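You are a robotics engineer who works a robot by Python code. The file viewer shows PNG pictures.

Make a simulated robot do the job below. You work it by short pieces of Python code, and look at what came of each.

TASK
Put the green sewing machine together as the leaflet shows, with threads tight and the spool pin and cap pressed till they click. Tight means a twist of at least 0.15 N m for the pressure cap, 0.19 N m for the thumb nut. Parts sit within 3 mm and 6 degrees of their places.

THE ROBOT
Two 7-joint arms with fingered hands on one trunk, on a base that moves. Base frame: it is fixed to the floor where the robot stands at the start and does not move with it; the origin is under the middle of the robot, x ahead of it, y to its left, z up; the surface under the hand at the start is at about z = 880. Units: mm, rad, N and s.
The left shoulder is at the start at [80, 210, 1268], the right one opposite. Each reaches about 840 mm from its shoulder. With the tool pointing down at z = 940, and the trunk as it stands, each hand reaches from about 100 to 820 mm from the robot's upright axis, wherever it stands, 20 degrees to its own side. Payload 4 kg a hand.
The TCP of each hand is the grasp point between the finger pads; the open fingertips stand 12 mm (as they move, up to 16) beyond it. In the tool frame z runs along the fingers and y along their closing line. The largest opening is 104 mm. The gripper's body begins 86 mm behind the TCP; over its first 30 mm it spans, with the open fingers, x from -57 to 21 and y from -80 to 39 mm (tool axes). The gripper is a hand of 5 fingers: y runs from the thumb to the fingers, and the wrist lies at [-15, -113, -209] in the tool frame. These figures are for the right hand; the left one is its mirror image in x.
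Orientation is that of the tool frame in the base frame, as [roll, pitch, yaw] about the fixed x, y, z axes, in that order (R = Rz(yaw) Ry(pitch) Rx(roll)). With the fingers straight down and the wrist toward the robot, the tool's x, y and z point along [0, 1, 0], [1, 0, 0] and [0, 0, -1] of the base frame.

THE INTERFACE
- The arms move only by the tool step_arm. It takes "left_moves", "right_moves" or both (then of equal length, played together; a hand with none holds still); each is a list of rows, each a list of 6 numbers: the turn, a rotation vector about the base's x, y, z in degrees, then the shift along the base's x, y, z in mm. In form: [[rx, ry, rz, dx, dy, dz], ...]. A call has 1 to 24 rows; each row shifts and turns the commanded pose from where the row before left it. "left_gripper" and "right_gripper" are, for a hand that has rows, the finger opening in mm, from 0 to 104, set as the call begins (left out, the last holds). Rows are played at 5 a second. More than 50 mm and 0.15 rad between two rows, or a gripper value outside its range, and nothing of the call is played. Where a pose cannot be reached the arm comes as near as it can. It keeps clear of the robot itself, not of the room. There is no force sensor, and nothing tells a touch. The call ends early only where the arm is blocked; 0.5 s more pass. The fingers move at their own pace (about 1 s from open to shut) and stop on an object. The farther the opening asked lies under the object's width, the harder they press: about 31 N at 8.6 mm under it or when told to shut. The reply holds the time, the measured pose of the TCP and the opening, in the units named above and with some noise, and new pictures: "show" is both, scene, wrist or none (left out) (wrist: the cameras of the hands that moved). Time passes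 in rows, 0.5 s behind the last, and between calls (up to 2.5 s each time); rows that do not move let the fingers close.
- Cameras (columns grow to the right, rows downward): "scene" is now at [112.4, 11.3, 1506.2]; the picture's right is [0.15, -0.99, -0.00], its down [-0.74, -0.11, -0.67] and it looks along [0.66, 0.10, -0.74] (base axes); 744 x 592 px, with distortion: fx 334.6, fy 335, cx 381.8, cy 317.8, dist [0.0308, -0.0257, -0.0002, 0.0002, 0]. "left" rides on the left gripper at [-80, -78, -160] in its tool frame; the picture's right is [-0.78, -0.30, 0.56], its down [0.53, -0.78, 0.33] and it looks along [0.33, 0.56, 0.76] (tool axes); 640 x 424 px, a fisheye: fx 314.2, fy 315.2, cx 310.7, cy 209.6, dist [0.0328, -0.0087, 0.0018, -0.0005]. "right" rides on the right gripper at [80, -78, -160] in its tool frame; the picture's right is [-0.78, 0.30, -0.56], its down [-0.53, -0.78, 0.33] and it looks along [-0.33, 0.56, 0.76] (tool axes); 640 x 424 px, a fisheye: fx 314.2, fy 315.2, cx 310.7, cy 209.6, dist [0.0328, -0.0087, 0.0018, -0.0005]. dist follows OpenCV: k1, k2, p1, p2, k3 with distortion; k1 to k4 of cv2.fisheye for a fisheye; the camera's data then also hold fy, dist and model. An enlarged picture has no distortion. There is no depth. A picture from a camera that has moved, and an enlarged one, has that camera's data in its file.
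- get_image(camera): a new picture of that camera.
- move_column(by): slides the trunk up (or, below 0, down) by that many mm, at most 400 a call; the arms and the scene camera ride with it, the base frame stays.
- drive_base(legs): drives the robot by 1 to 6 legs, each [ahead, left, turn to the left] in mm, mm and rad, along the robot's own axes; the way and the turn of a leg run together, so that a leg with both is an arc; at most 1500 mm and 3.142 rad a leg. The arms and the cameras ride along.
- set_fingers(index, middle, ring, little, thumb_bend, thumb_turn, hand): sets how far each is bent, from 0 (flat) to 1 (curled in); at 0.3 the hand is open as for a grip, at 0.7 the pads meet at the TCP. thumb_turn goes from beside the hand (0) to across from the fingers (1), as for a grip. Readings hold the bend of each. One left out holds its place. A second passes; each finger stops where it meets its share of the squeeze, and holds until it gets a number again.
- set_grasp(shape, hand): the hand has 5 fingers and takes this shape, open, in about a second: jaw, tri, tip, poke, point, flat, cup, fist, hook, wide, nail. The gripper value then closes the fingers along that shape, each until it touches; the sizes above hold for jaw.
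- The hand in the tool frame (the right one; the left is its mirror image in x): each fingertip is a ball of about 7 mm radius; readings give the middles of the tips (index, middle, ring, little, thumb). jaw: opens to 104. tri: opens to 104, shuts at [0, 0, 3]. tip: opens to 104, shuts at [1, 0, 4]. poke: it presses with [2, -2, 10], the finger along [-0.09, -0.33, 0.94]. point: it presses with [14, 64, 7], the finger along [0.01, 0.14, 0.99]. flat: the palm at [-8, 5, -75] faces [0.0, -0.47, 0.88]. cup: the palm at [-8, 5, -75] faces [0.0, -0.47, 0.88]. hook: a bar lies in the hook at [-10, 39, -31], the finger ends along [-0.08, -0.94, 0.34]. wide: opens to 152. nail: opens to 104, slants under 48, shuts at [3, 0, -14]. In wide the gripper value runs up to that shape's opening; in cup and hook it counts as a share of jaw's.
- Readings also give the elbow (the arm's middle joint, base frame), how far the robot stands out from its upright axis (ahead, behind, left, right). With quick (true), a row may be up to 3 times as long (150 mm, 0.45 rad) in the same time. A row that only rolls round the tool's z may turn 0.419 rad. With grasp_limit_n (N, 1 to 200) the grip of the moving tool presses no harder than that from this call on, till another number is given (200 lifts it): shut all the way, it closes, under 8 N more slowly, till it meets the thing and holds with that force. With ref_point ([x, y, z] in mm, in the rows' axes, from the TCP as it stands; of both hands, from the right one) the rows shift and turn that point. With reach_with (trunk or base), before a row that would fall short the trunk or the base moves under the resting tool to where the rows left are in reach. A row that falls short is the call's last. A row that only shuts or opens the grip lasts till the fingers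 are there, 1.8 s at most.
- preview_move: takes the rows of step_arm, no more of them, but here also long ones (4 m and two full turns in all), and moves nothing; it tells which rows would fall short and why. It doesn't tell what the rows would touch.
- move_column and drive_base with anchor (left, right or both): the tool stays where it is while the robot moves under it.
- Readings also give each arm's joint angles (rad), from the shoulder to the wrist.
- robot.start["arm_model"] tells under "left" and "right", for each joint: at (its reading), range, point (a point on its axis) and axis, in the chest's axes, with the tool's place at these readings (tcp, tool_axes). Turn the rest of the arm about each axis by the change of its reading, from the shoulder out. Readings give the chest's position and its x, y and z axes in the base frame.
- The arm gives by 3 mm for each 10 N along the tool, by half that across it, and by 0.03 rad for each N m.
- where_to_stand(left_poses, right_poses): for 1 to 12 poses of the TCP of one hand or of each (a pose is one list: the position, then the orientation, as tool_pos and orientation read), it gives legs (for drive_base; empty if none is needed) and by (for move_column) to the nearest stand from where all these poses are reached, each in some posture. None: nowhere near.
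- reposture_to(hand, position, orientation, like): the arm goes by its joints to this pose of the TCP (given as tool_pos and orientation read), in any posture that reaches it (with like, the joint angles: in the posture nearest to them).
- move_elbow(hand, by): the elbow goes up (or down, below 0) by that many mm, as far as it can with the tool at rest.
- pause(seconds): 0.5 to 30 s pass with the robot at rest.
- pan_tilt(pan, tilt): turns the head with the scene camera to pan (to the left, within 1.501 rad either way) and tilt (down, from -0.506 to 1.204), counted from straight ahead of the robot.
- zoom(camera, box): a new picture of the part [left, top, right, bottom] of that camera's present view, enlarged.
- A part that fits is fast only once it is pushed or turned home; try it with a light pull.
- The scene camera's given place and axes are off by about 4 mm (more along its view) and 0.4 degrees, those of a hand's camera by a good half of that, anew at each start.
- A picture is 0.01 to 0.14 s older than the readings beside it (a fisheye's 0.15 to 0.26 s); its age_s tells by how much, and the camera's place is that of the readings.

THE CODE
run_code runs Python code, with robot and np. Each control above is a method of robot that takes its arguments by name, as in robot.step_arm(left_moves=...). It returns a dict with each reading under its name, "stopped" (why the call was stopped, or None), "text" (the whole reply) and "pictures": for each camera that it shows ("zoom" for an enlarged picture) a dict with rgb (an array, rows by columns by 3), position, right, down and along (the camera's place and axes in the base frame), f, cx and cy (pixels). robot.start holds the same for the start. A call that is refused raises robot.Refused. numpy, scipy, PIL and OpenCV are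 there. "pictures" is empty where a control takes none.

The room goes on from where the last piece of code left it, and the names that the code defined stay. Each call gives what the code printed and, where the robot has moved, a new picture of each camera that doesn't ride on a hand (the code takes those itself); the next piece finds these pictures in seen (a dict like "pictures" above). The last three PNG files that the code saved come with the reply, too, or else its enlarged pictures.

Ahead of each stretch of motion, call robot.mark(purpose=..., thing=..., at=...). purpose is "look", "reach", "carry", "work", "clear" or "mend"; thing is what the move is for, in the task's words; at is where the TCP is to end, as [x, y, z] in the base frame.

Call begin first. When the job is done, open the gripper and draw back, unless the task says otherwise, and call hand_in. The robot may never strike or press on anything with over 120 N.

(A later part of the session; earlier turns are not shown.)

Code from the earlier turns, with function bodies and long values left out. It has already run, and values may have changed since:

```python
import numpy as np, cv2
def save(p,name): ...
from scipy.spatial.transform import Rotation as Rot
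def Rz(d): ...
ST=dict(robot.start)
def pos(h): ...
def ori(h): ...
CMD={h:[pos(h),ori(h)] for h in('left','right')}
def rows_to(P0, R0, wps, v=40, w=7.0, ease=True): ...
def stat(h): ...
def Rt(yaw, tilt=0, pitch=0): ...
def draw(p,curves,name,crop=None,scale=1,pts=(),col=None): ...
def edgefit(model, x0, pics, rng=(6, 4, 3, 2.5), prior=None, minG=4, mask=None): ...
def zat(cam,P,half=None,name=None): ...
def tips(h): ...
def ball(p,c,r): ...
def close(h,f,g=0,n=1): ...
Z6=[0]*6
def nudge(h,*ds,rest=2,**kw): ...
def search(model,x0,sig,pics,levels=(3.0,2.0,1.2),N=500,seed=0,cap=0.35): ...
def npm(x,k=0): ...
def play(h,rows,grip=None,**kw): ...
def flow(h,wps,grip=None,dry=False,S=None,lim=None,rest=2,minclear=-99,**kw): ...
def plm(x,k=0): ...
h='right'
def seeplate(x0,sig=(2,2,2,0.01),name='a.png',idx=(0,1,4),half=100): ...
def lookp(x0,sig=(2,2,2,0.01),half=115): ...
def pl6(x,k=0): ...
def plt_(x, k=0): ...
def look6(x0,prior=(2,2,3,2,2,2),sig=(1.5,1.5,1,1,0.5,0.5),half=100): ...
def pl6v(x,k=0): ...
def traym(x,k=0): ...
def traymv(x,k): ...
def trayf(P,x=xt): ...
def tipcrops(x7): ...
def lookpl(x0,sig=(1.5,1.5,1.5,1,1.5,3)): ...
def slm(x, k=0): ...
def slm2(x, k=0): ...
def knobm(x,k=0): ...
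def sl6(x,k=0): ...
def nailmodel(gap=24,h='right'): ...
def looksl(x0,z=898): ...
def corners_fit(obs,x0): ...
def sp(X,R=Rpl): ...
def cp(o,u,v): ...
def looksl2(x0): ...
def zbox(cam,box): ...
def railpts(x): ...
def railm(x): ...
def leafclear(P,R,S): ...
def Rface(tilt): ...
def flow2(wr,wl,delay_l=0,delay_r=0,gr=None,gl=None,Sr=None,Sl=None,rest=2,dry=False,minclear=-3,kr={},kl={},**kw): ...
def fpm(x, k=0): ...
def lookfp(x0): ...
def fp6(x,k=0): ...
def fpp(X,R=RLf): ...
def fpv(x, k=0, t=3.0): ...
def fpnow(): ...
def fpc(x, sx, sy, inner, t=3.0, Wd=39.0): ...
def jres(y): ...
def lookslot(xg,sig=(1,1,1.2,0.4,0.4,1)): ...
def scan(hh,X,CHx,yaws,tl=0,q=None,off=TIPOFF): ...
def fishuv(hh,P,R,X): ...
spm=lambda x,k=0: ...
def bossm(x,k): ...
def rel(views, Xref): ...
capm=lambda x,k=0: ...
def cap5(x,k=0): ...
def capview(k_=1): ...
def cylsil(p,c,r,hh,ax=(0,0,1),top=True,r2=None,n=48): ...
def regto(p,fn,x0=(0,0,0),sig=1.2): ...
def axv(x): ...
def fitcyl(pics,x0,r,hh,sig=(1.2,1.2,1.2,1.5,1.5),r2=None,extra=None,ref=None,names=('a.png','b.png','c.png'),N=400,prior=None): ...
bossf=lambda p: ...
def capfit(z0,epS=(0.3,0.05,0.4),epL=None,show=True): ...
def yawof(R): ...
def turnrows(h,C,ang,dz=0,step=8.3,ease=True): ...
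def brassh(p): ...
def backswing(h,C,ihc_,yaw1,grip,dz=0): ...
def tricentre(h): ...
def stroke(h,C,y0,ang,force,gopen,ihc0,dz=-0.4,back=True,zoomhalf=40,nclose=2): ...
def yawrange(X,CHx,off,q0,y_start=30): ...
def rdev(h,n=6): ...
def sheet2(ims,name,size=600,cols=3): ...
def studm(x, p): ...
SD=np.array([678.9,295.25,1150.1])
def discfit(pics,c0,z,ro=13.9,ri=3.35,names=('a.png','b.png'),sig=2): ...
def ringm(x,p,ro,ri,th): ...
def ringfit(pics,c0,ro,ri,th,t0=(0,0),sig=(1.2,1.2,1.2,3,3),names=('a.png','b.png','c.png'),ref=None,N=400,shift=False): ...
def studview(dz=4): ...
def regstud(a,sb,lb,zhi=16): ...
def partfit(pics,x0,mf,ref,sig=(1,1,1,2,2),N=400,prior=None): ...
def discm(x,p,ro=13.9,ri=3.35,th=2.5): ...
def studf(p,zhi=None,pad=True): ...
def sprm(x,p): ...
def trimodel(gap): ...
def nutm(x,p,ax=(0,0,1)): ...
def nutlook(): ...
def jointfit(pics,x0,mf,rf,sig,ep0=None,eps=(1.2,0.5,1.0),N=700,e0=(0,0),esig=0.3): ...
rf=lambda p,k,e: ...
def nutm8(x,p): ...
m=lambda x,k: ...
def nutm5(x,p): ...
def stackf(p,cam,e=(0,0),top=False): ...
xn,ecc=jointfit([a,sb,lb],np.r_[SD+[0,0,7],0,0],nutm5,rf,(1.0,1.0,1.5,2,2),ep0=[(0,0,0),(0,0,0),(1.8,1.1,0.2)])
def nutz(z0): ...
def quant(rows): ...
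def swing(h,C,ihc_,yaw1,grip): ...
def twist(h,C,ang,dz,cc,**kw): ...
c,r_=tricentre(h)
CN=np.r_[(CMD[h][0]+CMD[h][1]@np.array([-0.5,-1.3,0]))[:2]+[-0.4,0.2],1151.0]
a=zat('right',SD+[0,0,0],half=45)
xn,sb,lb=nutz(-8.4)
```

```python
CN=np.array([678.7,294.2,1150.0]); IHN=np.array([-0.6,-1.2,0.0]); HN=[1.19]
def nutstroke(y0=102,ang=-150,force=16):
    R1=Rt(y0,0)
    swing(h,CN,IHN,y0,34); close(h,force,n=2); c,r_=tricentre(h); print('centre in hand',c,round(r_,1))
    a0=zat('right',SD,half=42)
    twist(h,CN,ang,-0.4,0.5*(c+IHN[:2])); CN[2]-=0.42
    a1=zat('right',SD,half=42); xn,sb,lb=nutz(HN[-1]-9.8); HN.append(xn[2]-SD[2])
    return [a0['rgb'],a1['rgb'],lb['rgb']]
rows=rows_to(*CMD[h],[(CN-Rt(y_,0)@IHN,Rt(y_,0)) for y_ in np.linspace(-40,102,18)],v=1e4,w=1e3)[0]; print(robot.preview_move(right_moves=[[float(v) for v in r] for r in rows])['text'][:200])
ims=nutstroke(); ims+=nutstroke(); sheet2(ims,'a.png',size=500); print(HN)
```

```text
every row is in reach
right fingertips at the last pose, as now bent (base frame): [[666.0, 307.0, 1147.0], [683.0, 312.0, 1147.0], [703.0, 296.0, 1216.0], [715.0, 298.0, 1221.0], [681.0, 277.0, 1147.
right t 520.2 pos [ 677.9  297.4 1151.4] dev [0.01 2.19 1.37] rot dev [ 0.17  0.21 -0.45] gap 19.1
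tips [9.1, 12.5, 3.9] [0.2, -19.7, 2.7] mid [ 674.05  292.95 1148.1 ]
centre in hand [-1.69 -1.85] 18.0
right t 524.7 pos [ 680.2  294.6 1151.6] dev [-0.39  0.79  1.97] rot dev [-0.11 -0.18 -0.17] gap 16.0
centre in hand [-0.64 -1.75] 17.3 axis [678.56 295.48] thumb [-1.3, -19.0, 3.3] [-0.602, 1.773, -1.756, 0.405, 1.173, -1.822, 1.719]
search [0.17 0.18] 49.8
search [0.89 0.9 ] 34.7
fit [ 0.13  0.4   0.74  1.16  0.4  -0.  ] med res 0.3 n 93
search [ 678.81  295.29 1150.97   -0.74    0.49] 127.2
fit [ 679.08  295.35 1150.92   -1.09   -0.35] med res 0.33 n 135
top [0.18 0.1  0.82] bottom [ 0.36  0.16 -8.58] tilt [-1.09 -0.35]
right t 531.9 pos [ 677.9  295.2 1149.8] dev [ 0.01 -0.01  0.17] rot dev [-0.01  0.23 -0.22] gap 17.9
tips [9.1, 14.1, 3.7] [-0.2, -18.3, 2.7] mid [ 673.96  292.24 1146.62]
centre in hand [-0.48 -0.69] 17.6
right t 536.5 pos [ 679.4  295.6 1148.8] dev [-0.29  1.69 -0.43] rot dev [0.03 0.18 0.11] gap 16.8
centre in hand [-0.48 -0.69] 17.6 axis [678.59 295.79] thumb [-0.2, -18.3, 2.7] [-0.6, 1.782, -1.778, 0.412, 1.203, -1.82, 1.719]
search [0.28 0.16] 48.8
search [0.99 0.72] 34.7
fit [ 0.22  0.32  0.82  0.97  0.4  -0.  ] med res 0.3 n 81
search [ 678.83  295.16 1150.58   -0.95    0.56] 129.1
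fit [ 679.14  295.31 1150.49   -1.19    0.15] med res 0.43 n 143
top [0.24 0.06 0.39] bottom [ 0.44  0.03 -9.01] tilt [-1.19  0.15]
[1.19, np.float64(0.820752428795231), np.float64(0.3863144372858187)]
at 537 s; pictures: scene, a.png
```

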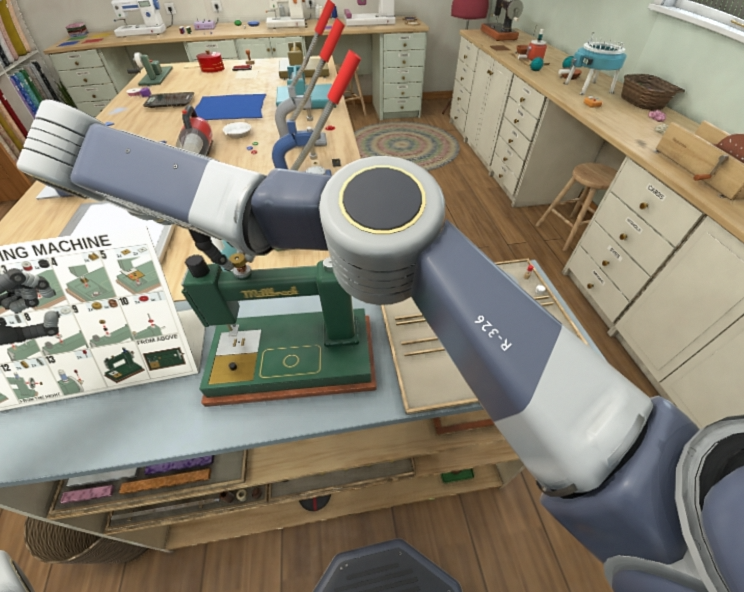

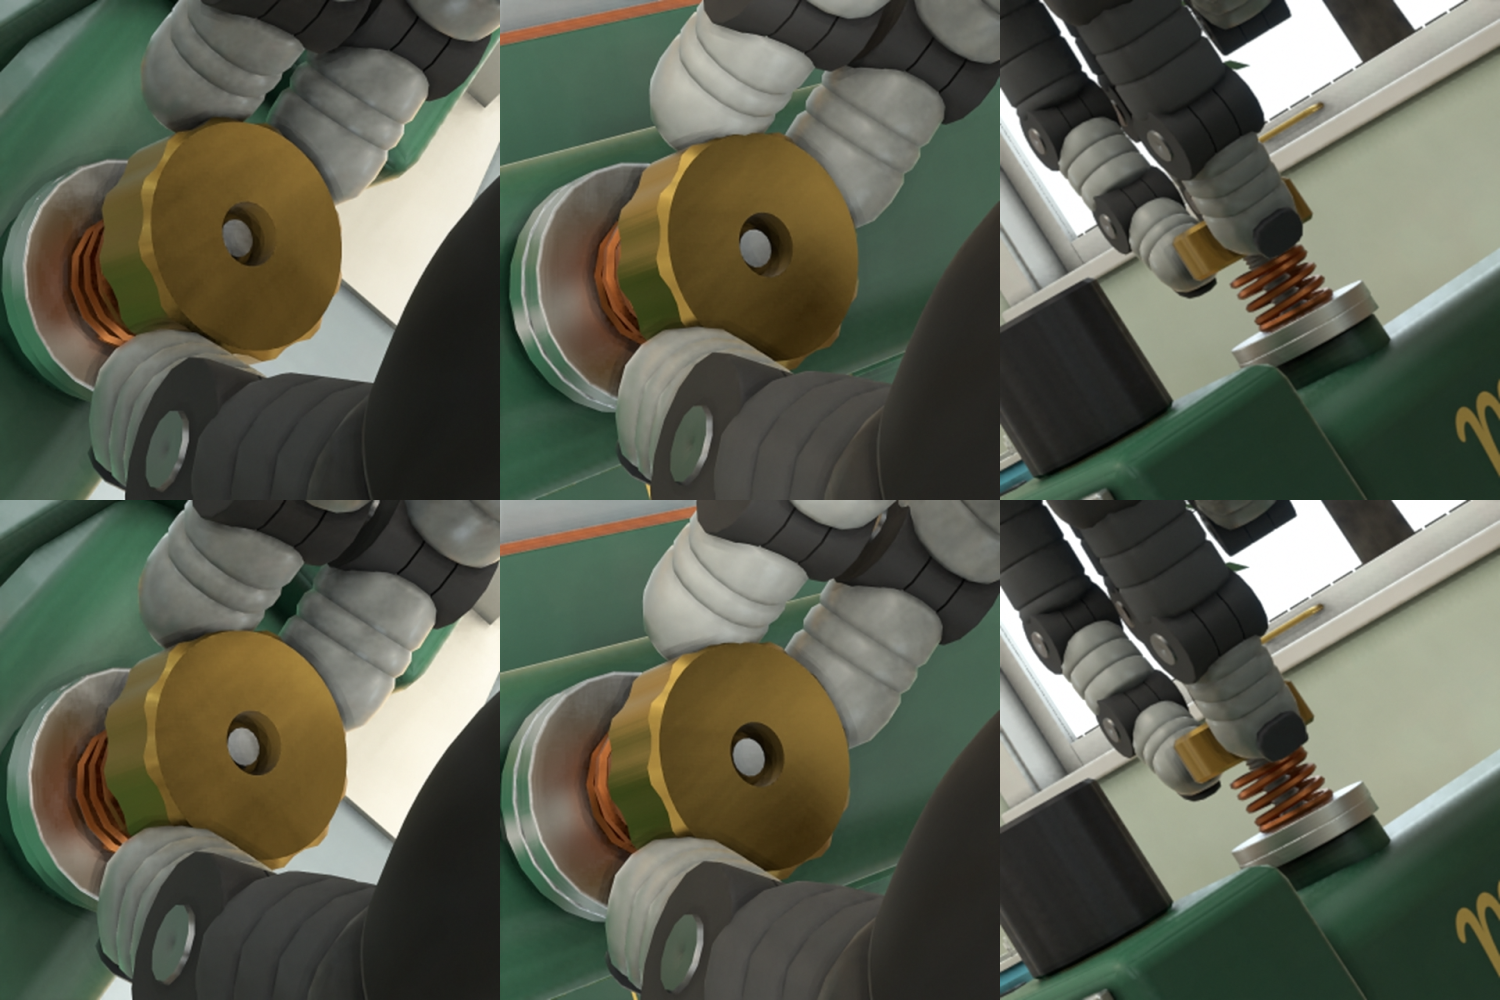

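```python
CN[1]+=0.4
ims=[]
for i in range(4):
    ims+=nutstroke()
    T=ST['right_fingertips']
    if HN[-2]-HN[-1]<0.25 or abs(T[4][0])>3 or ST['right_finger_gap']<12: break
sheet2(ims[-6:],'a.png',size=500); print(np.round(HN,2))
```

```text
right t 543.4 pos [ 678.8  297.4 1148.8] dev [ 0.91  1.79 -0.33] rot dev [-0.03  0.29 -0.22] gap 16.4
tips [9.5, 12.9, 3.8] [-0.1, -20.2, 2.8] mid [ 674.93  292.87 1145.52]
centre in hand [ 1.11 -2.61] 17.6
right t 548.1 pos [ 679.5  292.8 1149.2] dev [-0.29 -0.21  0.47] rot dev [ 0.06 -0.02 -0.29] gap 15.2
centre in hand [ 1.15 -2.62] 17.6 axis [678.61 295.52] thumb [-0.1, -20.2, 2.8] [-0.599, 1.791, -1.843, 0.415, 1.267, -1.806, 1.731]
search [0.17 0.16] 48.2
search [1.17 0.74] 35.0
fit [ 0.14  0.37  0.98  0.99  0.4  -0.  ] med res 0.27 n 91
search [ 679.16  295.18 1149.94   -0.53    0.41] 125.6
fit [ 679.17  295.32 1150.03   -1.11    0.27] med res 0.38 n 146
top [ 0.27  0.07 -0.07] bottom [ 0.45  0.03 -9.47] tilt [-1.11  0.27]
right t 555.2 pos [ 677.5  296.2 1149.5] dev [-0.39  0.59  0.77] rot dev [ 0.22  0.22 -0.34] gap 16.3
tips [9.2, 12.3, 3.8] [0.2, -19.0, 3.2] mid [ 673.56  291.98 1146.  ]
centre in hand [-0.78 -1.78] 17.3
right t 559.5 pos [ 679.7  294.5 1149.2] dev [-0.49  0.59  0.87] rot dev [-0.35 -0.01 -0.17] gap 14.5
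centre in hand [-1.78 -1.49] 17.6 axis [677.38 294.43] thumb [0.2, -19.0, 3.2] [-0.609, 1.794, -1.868, 0.403, 1.286, -1.803, 1.726]
search [0.31 0.24] 48.0
search [1.25 0.65] 33.4
fit [ 0.26  0.42  1.02  0.87  0.4  -0.  ] med res 0.35 n 89
search [ 678.85  295.15 1149.66   -0.76    1.81] 117.2
fit [ 678.89  295.14 1149.72   -0.6     2.29] med res 0.61 n 117
top [-0.01 -0.11 -0.38] bottom [ 0.08 -0.48 -9.78] tilt [-0.6   2.29]
right t 566.3 pos [ 678.   296.6 1148.2] dev [ 0.11  0.99 -0.13] rot dev [ 0.14  0.32 -0.16] gap 17.3
tips [8.2, 11.8, 5.2] [0.0, -20.1, 2.7] mid [ 674.82  291.71 1144.26]
centre in hand [-2.5  -2.45] 17.8
right t 570.7 pos [ 681.4  295.  1148.4] dev [0.31 0.69 0.47] rot dev [-0.23 -0.05 -0.57] gap 14.9
centre in hand [-1.4  -2.61] 17.7 axis [678.62 296.03] thumb [-1.4, -20.3, 2.9] [-0.618, 1.794, -1.881, 0.386, 1.295, -1.801, 1.724]
search [0.18 0.15] 48.9
search [0.95 0.81] 34.8
fit [ 0.16  0.32  0.79  1.07  0.4  -0.  ] med res 0.31 n 90
search [ 678.76  295.21 1149.33   -0.8     1.62] 126.2
fit [ 678.7   295.18 1149.57   -1.12    0.55] med res 0.32 n 122
top [-0.2  -0.07 -0.53] bottom [-0.01 -0.16 -9.93] tilt [-1.12  0.55]
[ 1.19  0.82  0.39 -0.07 -0.38 -0.53]
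at 571 s; pictures: scene, a.png
```

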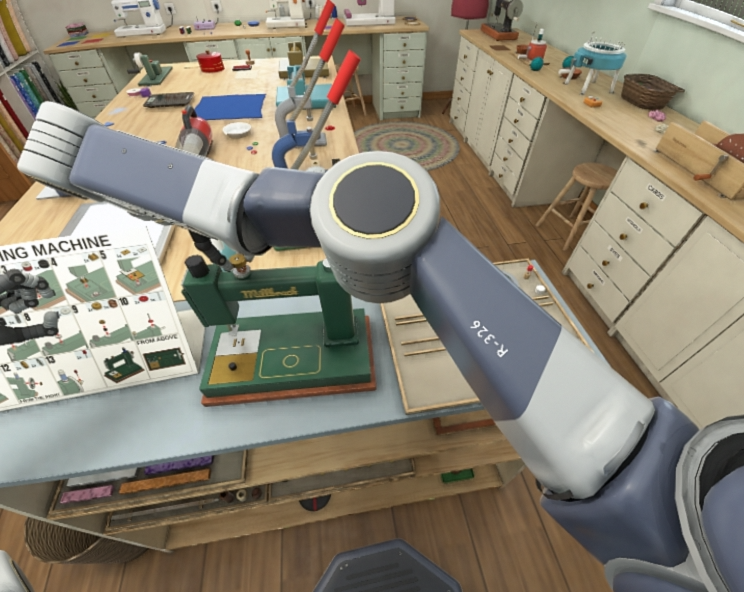

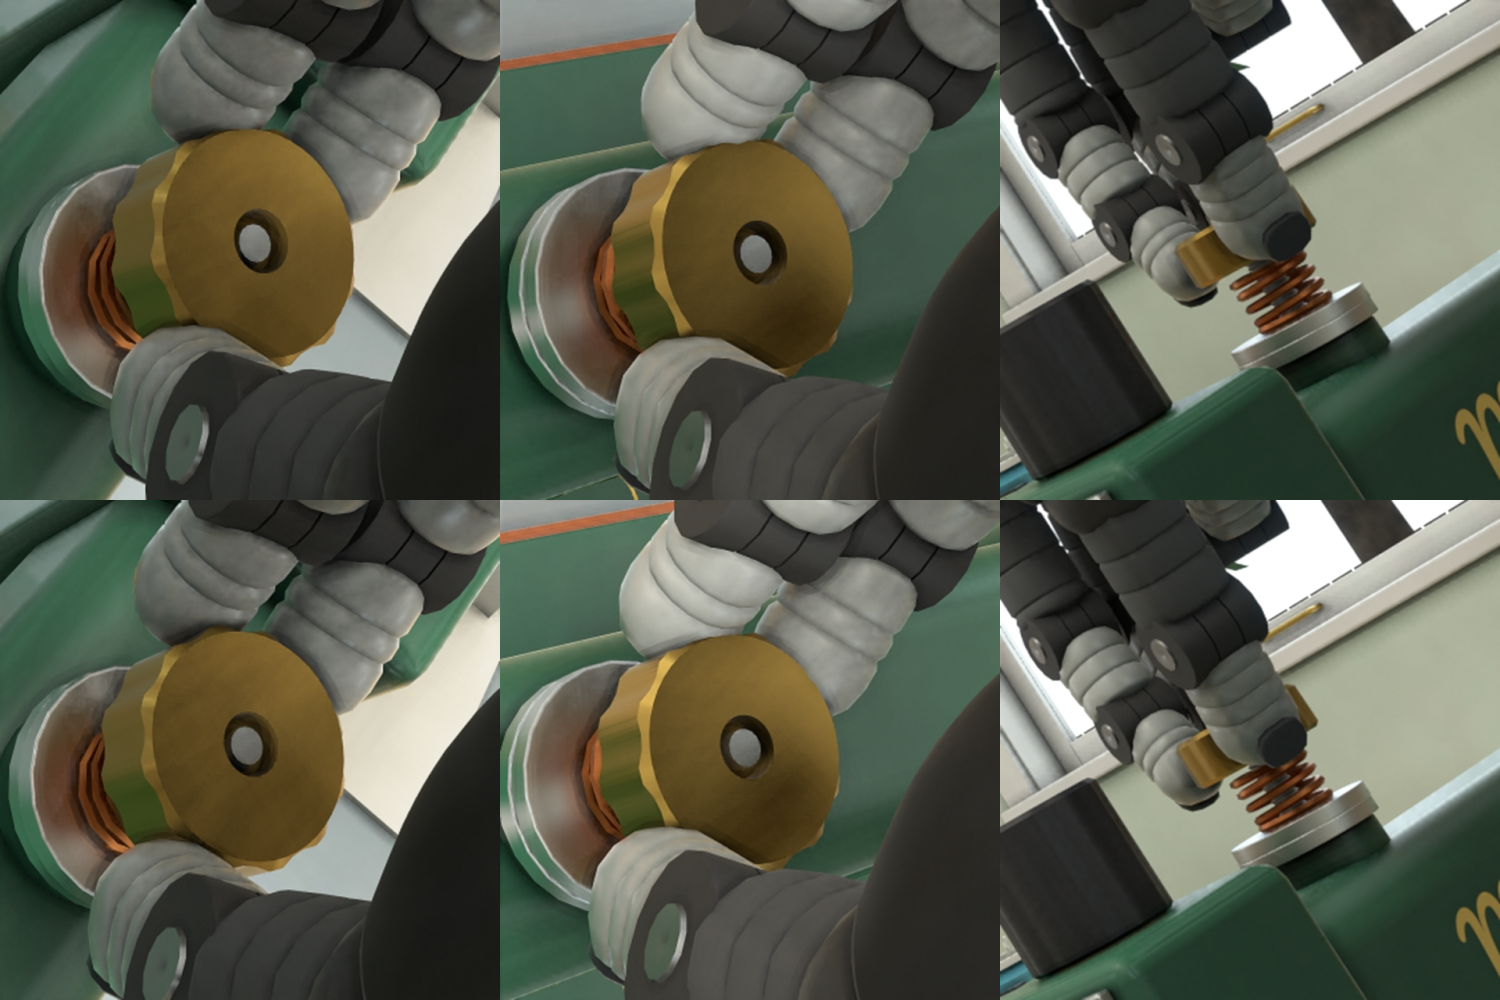

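```python
ims=[]; HN.append(-0.9)
for i in range(3):
    ims+=nutstroke()
    T=ST['right_fingertips']
    if HN[-2]-HN[-1]<0.08 or abs(T[4][0])>3 or ST['right_finger_gap']<12: break
sheet2(ims[-6:],'a.png',size=500); print(np.round(HN,2))
```

```text
right t 578.1 pos [ 679.6  295.9 1148.8] dev [1.71 0.29 0.87] rot dev [ 0.16 -0.03 -0.33] gap 18.3
tips [8.9, 13.8, 3.6] [0.4, -18.9, 2.2] mid [ 675.56  292.47 1145.89]
centre in hand [-0.28 -1.27] 17.6
right t 582.5 pos [ 680.8  293.9 1147.5] dev [ 0.91 -0.11 -0.03] rot dev [-0.21  0.27 -0.17] gap 16.9
centre in hand [-0.35 -1.12] 17.5 axis [679.8 294.5] thumb [-0.7, -18.6, 2.9] [-0.606, 1.799, -1.904, 0.414, 1.326, -1.792, 1.731]
search [0.21 0.14] 48.5
search [1.27 0.8 ] 34.0
fit [ 0.12  0.35  1.13  1.05  0.4  -0.  ] med res 0.4 n 96
search [ 679.24  295.42 1148.58   -0.38    0.61] 122.5
fit [ 679.23  295.43 1148.75   -1.21    0.39] med res 0.34 n 137
top [ 0.33  0.18 -1.35] bottom [  0.53   0.12 -10.75] tilt [-1.21  0.39]
right t 589.4 pos [ 676.9  297.3 1147.6] dev [-0.99  1.69  0.07] rot dev [ 0.09  0.31 -0.11] gap 15.6
tips [8.9, 11.5, 3.4] [-0.4, -21.8, 2.8] mid [ 673.79  291.39 1144.51]
centre in hand [-1.66 -3.5 ] 18.3
right t 593.9 pos [ 681.   294.2 1147.6] dev [-0.09  0.59  0.47] rot dev [-0.35 -0.09 -0.52] gap 14.0
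centre in hand [-0.83 -2.76] 17.1 axis [678.55 295.72] thumb [-1.0, -19.9, 3.2] [-0.618, 1.801, -1.929, 0.391, 1.342, -1.791, 1.728]
search [0.15 0.21] 47.7
search [1.03 0.83] 33.9
fit [ 0.14  0.36  0.91  1.08  0.4  -0.  ] med res 0.31 n 90
search [ 678.78  295.17 1148.55   -0.77    1.63] 124.1
fit [ 678.9   295.19 1148.5    -0.89    1.98] med res 0.54 n 120
top [ 0.   -0.06 -1.6 ] bottom [  0.15  -0.38 -10.99] tilt [-0.89  1.98]
right t 601.0 pos [ 677.9  295.9 1147.9] dev [0.01 0.29 0.87] rot dev [-0.08  0.22 -0.28] gap 16.1
tips [10.2, 12.4, 3.8] [0.4, -19.0, 3.1] mid [ 673.37  291.59 1144.47]
centre in hand [-0.72 -1.42] 17.6
right t 605.4 pos [ 680.5  293.4 1147.3] dev [ 0.41 -0.71  0.67] rot dev [-0.29 -0.33 -0.23] gap 15.5
centre in hand [-0.32 -1.85] 17.2 axis [679.03 294.57] thumb [0.4, -19.0, 3.1] [-0.616, 1.815, -1.998, 0.412, 1.414, -1.773, 1.744]
search [0.14 0.13] 47.1
search [0.4 0.8] 35.0
fit [ 0.1   0.26  0.26  1.06  0.4  -0.  ] med res 0.42 n 89
search [ 678.88  295.39 1147.99   -1.77    1.46] 122.4
fit [ 679.25  295.4  1147.84   -1.14    0.89] med res 0.47 n 129
top [ 0.35  0.15 -2.26] bottom [  0.53   0.01 -11.66] tilt [-1.14  0.89]
[ 1.19  0.82  0.39 -0.07 -0.38 -0.53 -0.9  -1.35 -1.6  -2.26]
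at 605 s; pictures: scene, a.png
```

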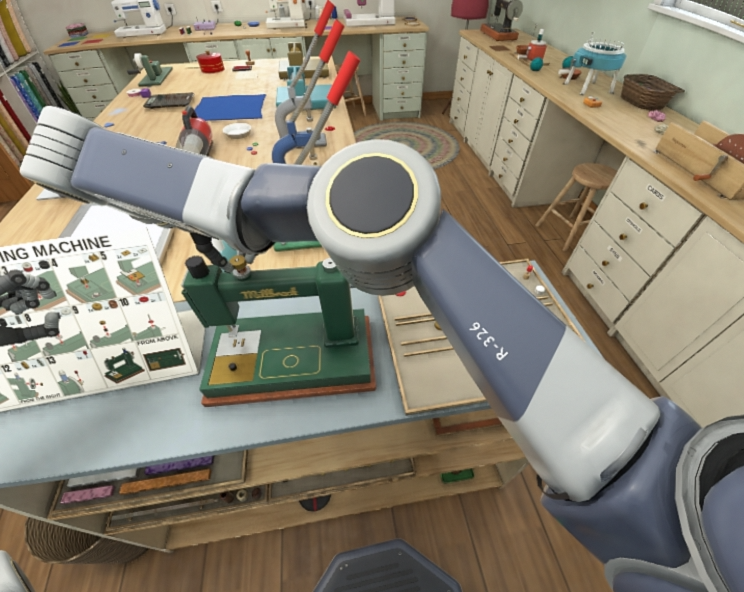

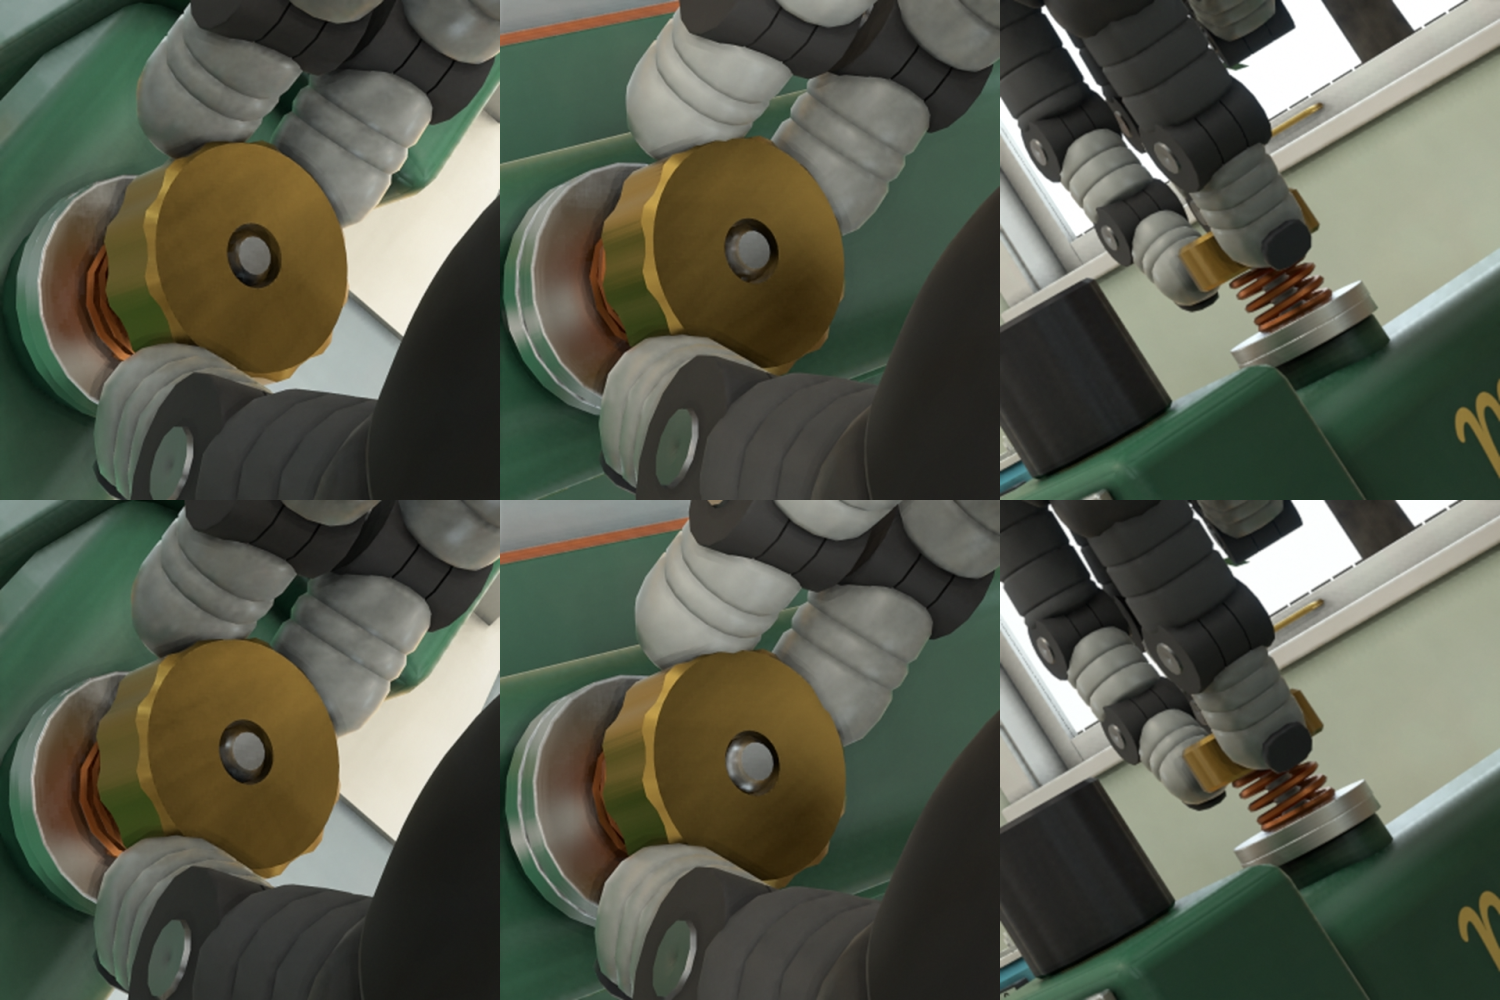

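```python
def lag(h): return np.degrees(Rot.from_matrix(ori(h)@CMD[h][1].T).as_rotvec())[2]
swing(h,CN,IHN,102,34); close(h,28,n=2); c,r_=tricentre(h); cc=0.5*(c+IHN[:2]); print(c,r_,lag(h))
ims=[zat('right',SD,half=42)['rgb']]; LG=[lag(h)]
for ang in (-50,-33,-33,-33):
    twist(h,CN,ang,-0.1,cc); LG.append(lag(h)); ims.append(zat('right',SD,half=42)['rgb'])
    if lag(h)>0.35 or abs(ST['right_fingertips'][4][0])>3 or ST['right_finger_gap']<11: break
print(np.round(LG,2)); sheet2(ims,'a.png',size=500)
```

```text
right t 612.5 pos [ 677.3  296.  1147. ] dev [-0.59  0.39  0.37] rot dev [ 0.11 -0.09 -0.28] gap 19.8
tips [7.7, 14.0, 3.6] [0.6, -20.0, 2.9] mid [ 673.85  292.23 1143.74]
[-0.8  -1.97] 18.087937611730304 -0.2776130263250488
right t 614.8 pos [ 679.   296.6 1146.9] dev [-0.09  0.29  0.37] rot dev [ 0.11  0.2  -0.02] gap 15.7
centre in hand [-1.95 -1.08] 17.1 axis [679.87 294.55] thumb [-0.3, -18.1, 2.6] [0.026, 1.808, -1.606, 1.063, 1.703, -1.012, 0.154]
right t 616.2 pos [ 679.3  296.  1147.9] dev [-0.69  0.19  1.47] rot dev [ 0.07 -0.01 -0.48] gap 16.8
centre in hand [-0.43 -0.85] 16.9 axis [678.63 295.32] thumb [0.4, -17.7, 1.8] [-0.086, 1.932, -1.794, 1.131, 1.47, -1.121, 0.972]
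right t 617.9 pos [ 679.4  296.7 1148.3] dev [-0.99  1.79  1.97] rot dev [ 0.06  0.02 -0.48] gap 15.2
centre in hand [-1.58 -1.61] 17.2 axis [677.45 295.57] thumb [-2.0, -18.8, 2.0] [-0.318, 1.941, -1.93, 0.932, 1.433, -1.436, 1.478]
right t 619.6 pos [ 679.4  296.5 1148. ] dev [-0.89  2.59  1.77] rot dev [-0.22  0.19  0.03] gap 14.8
centre in hand [-2.26 -0.69] 16.9 axis [677.27 295.46] thumb [-2.4, -17.6, 2.1] [-0.606, 1.817, -1.977, 0.424, 1.4, -1.77, 1.726]
[-0.28 -0.02 -0.48 -0.48  0.03]
at 620 s; pictures: scene, a.png
```

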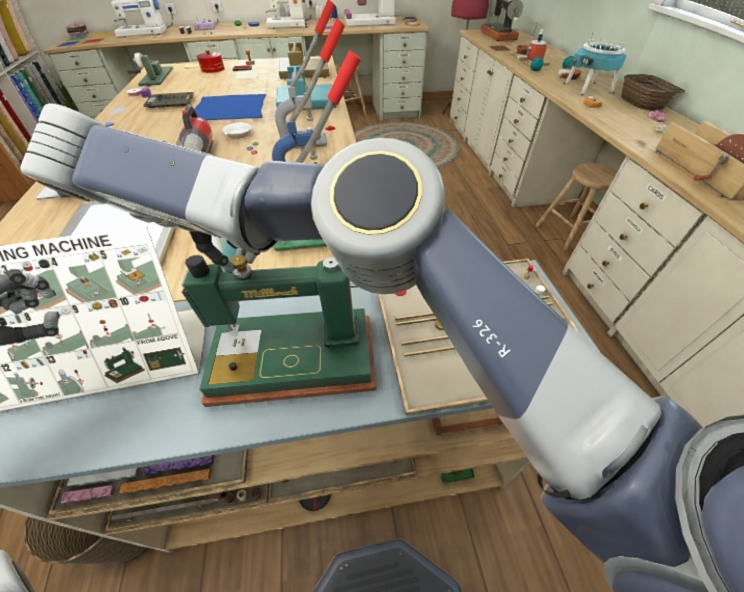

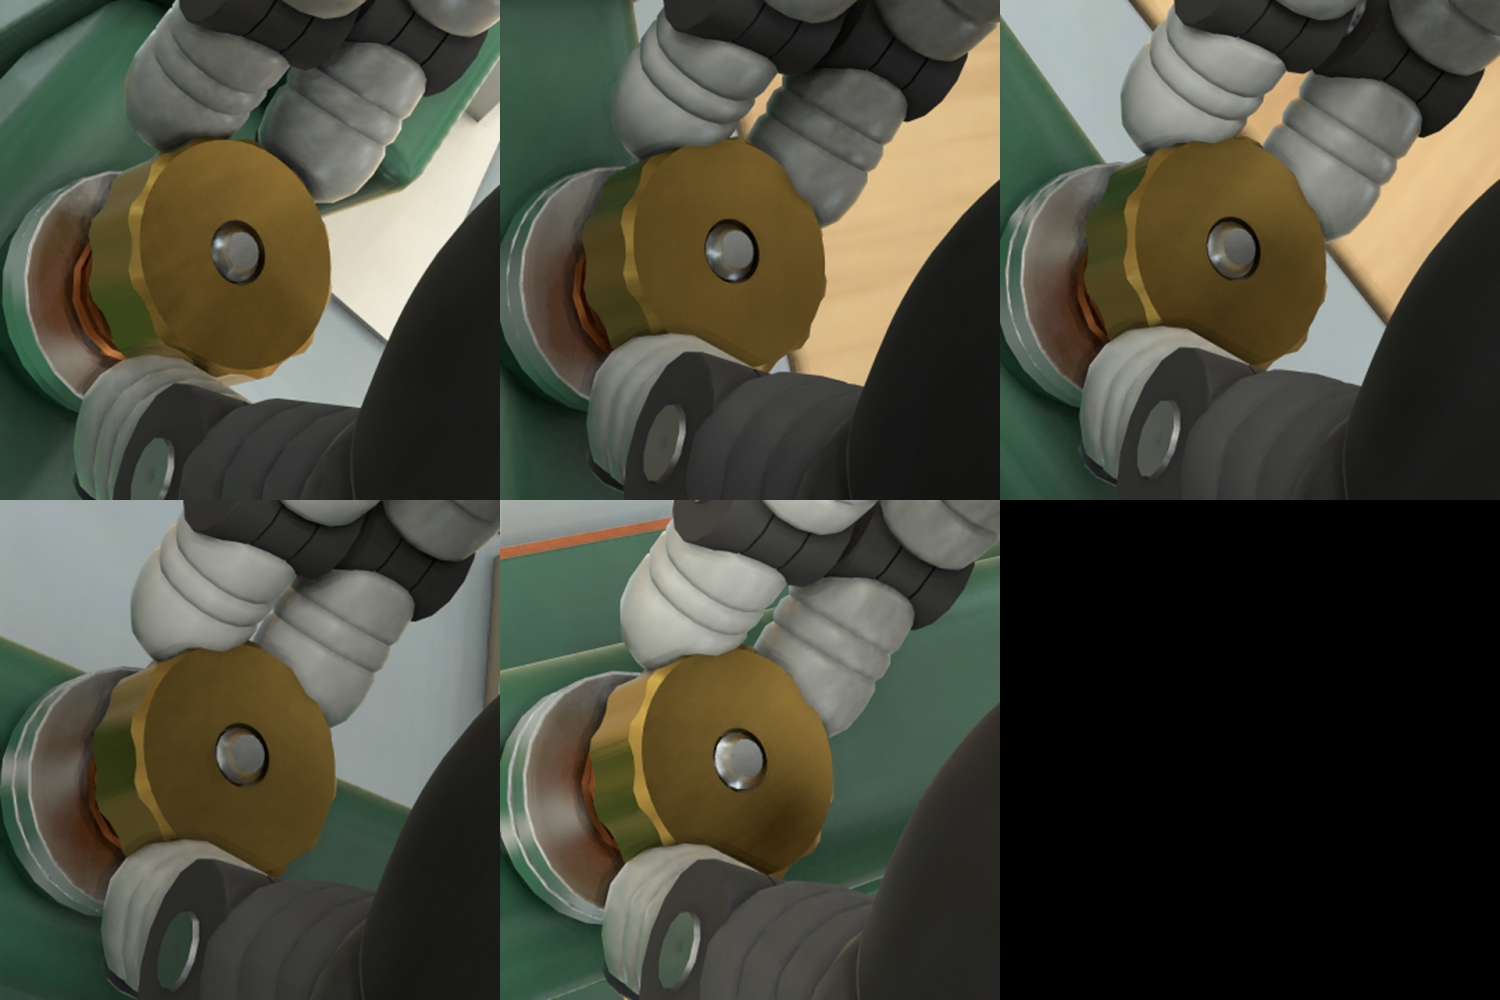

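```python
CN[2]-=0.6; CN[1]+=0.4
swing(h,CN,IHN,75,34); close(h,30,n=3); c,r_=tricentre(h); cc=0.5*(c+IHN[:2]); print(c,r_,lag(h))
ims=[zat('right',SD,half=42)['rgb']]; LG=[lag(h)]; ims2=[zat('scene',SD-[0,0,8],half=12)['rgb']]
for ang in (-16,-16,-16,-16,-16):
    twist(h,CN,ang,0,cc); LG.append(lag(h)); ims.append(zat('right',SD,half=42)['rgb']); ims2.append(zat('scene',SD-[0,0,8],half=12)['rgb'])
    if lag(h)>0.4 or abs(ST['right_fingertips'][4][0])>3.2 or ST['right_finger_gap']<11: break
print(np.round(LG,2)); sheet2(ims,'a.png',size=500); sheet2(ims2,'b.png',size=500)
```

```text
right t 626.0 pos [ 678.8  297.7 1146.8] dev [0.41 1.39 0.77] rot dev [ 0.05  0.05 -0.1 ] gap 15.9
tips [9.0, 10.4, 3.5] [-0.5, -20.2, 2.3] mid [ 673.42  294.08 1143.9 ]
[-1.57 -3.09] 17.140057582301974 -0.10276352805423987
right t 627.3 pos [ 679.   296.2 1147.8] dev [ 0.11 -1.21  1.77] rot dev [-0.03 -0.12 -0.2 ] gap 13.7
centre in hand [-0.47 -2.39] 16.5 axis [678.17 293.91] thumb [-0.9, -18.9, 3.1] [0.023, 1.773, -1.566, 1.016, 1.756, -1.035, -0.03]
right t 628.3 pos [ 683.4  294.5 1146.7] dev [ 3.91 -2.81  0.67] rot dev [-0.07 -0.43 -0.24] gap 14.2
centre in hand [ 0.99 -2.92] 16.3 axis [680.58 293.25] thumb [-3.1, -18.7, 1.7] [0.012, 1.854, -1.679, 1.107, 1.623, -0.991, 0.401]
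right t 629.5 pos [ 686.9  288.5 1148. ] dev [ 6.81 -8.41  1.97] rot dev [ 0.07 -0.39 -0.92] gap 6.1
centre in hand [3.04 2.24] 12.5 axis [687.57 292.22] thumb [-7.5, -4.4, -2.0] [-0.042, 1.922, -1.777, 1.131, 1.517, -1.052, 0.799]
[-0.1  -0.2  -0.24 -0.92]
at 629 s; pictures: scene, a.png, b.png
```

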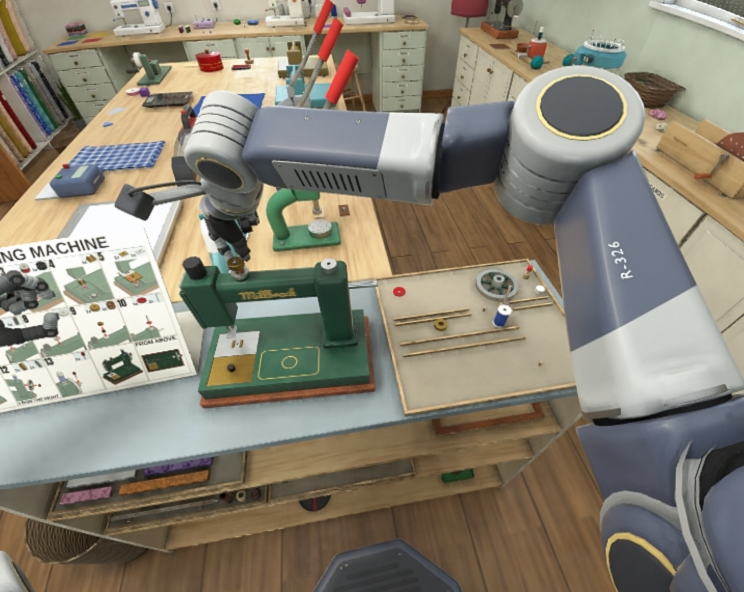

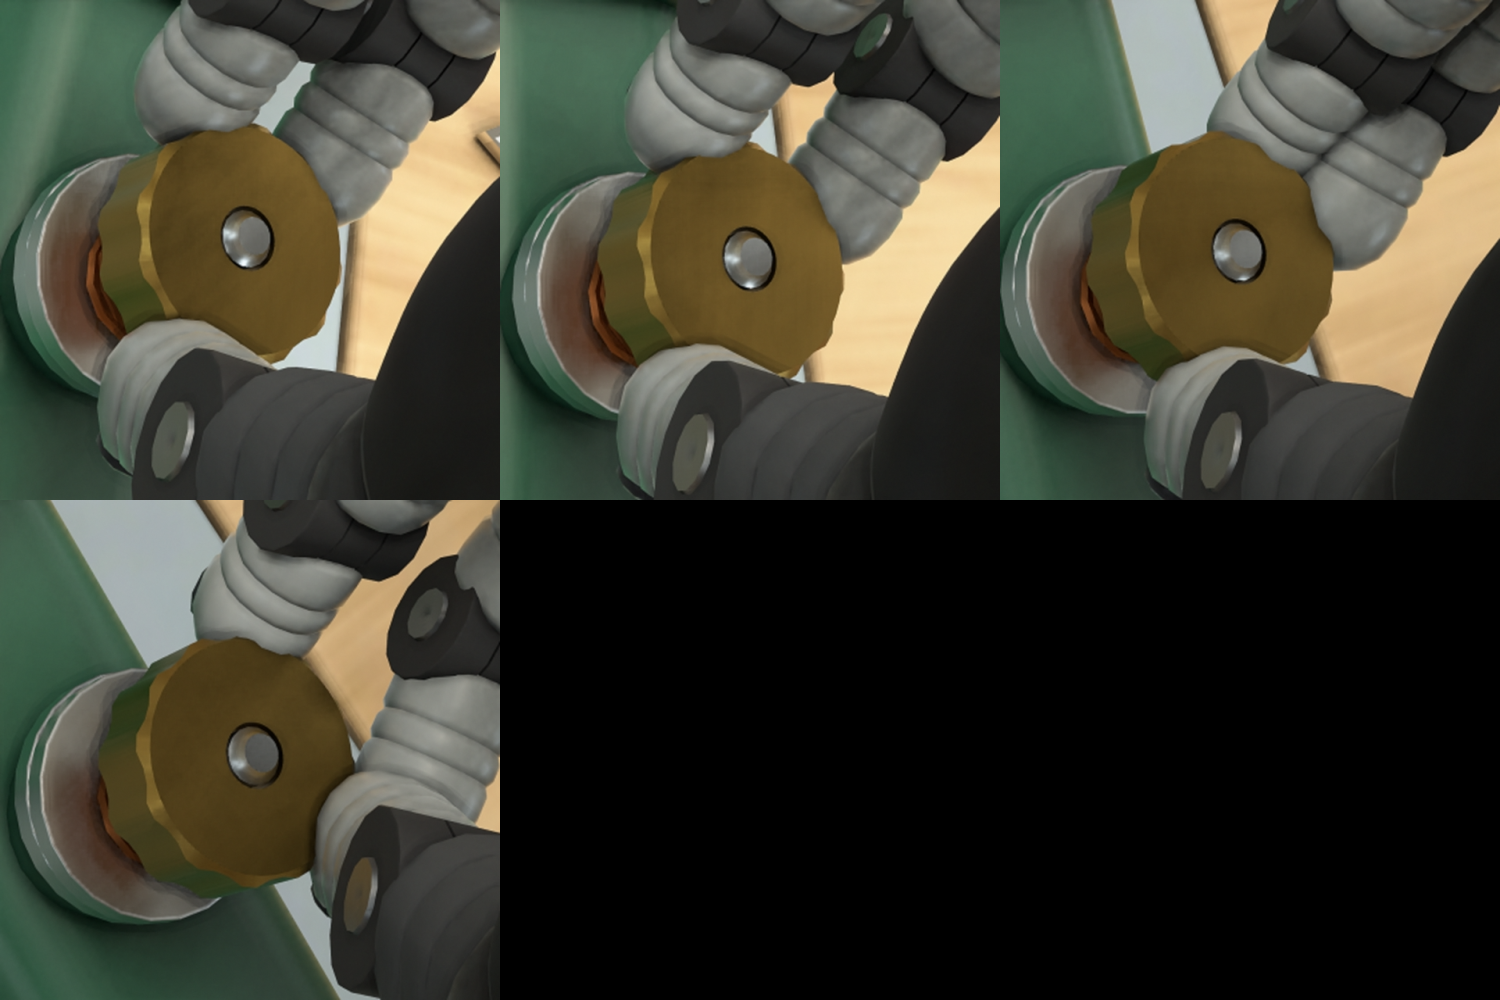

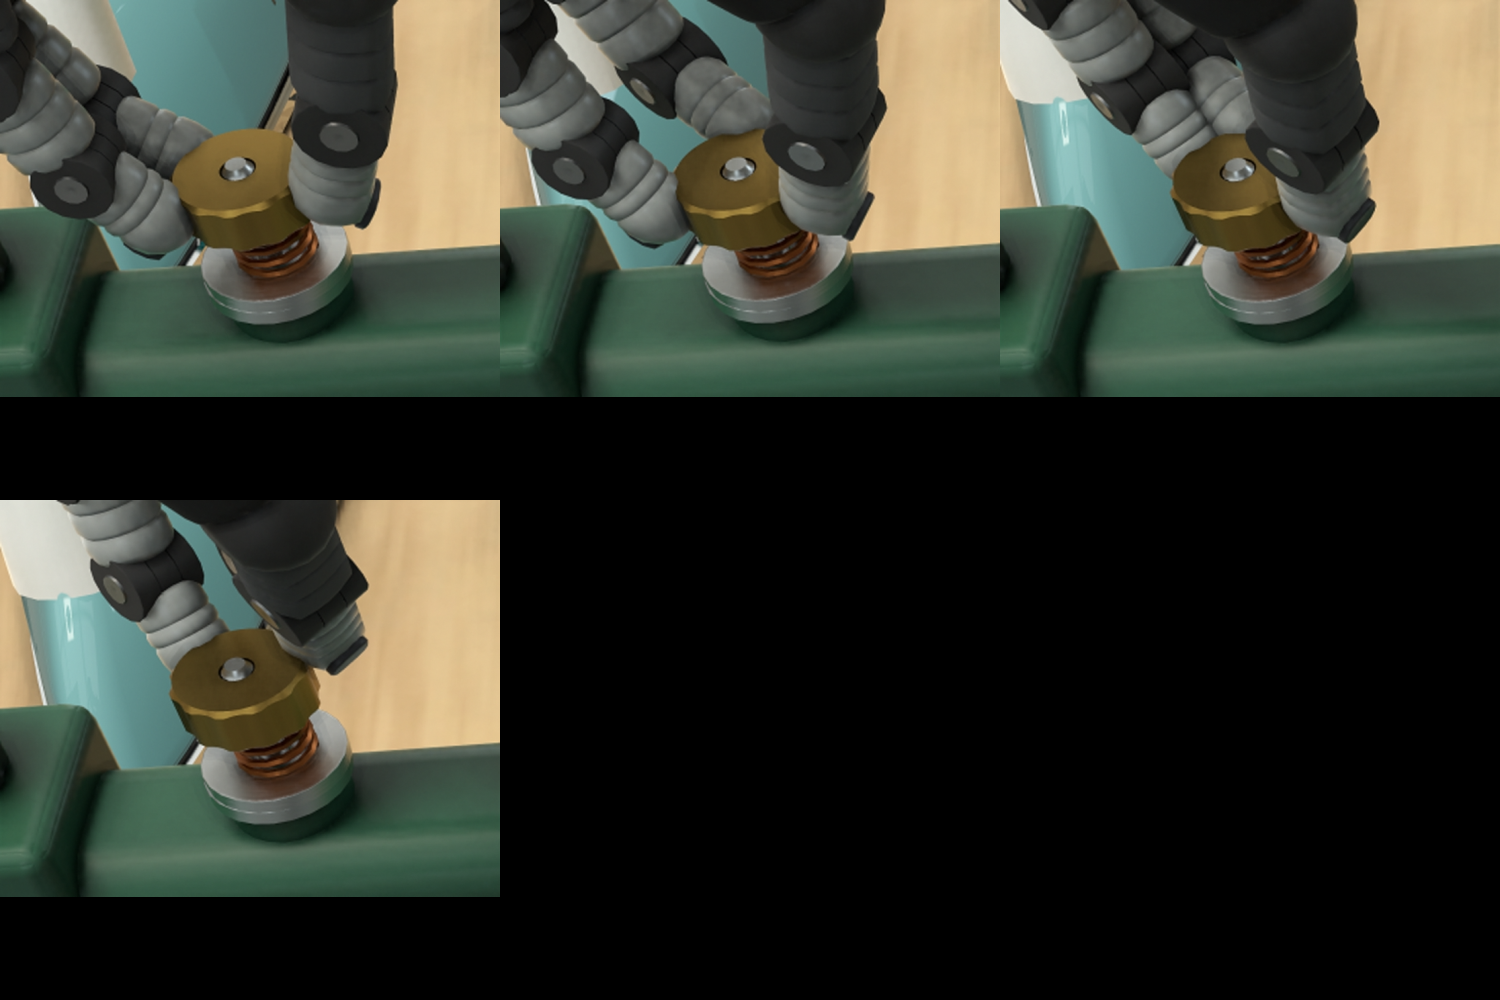

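```python
robot.mark(purpose='work',thing='thumb nut',at=[680,296,1146])
play(h,[Z6]*2,grip=38); stat(h); print(ST['right_fingertips'])
R0=CMD[h][1]; P1=np.array([678.6,295.2,1145.6])-R0@np.array([-2.0,-1.3,0]); print(P1-CMD[h][0])
nudge(h,np.round(P1-CMD[h][0],1),rest=2)
a=zat('right',SD,half=48); sb=zat('scene',SD-[0,0,8],half=14); lb=zat('left',SD-[0,0,8],half=22)
m=lambda x,k:nutm8(np.r_[x[0],x[1],SD[2]-2.7,0,0,9.4,11.8,12.3],a)[:2]
x=search(m,SD[:2],[1.5,1.5],[a],N=200); x=edgefit(m,x,[a],rng=(3,2))
print('nut in hand',ori(h).T@(np.r_[x,SD[2]-2.7]-pos(h)))
sheet2([draw(a,m(x,0)+[ball(a,t_,7) for t_ in tips(h)[[0,1,4]]],None),sb['rgb'],lb['rgb']],'a.png',size=640)
```

```text
right t 631.2 pos [ 679.8  297.  1147.4] dev [-0.29  0.09  1.37] rot dev [ 0.25  0.02 -0.17] gap 39.9
[[7.7, 25.7, 2.5], [-8.8, 26.0, 4.0], [-24.6, -6.8, -55.6], [-36.7, -8.0, -62.3], [0.5, -26.7, 3.0]]
[-1.24  0.67 -0.43]
right t 631.9 pos [ 677.8  298.1 1147.8] dev [-1.09  0.49  2.17] rot dev [ 0.14 -0.03 -0.17] gap 39.9
search [679.36 294.37] 67.4
fit [679.44 294.37] med res 0.66 n 61
nut in hand [-4.07 -0.22  0.39]
at 632 s; pictures: scene, a.png
```

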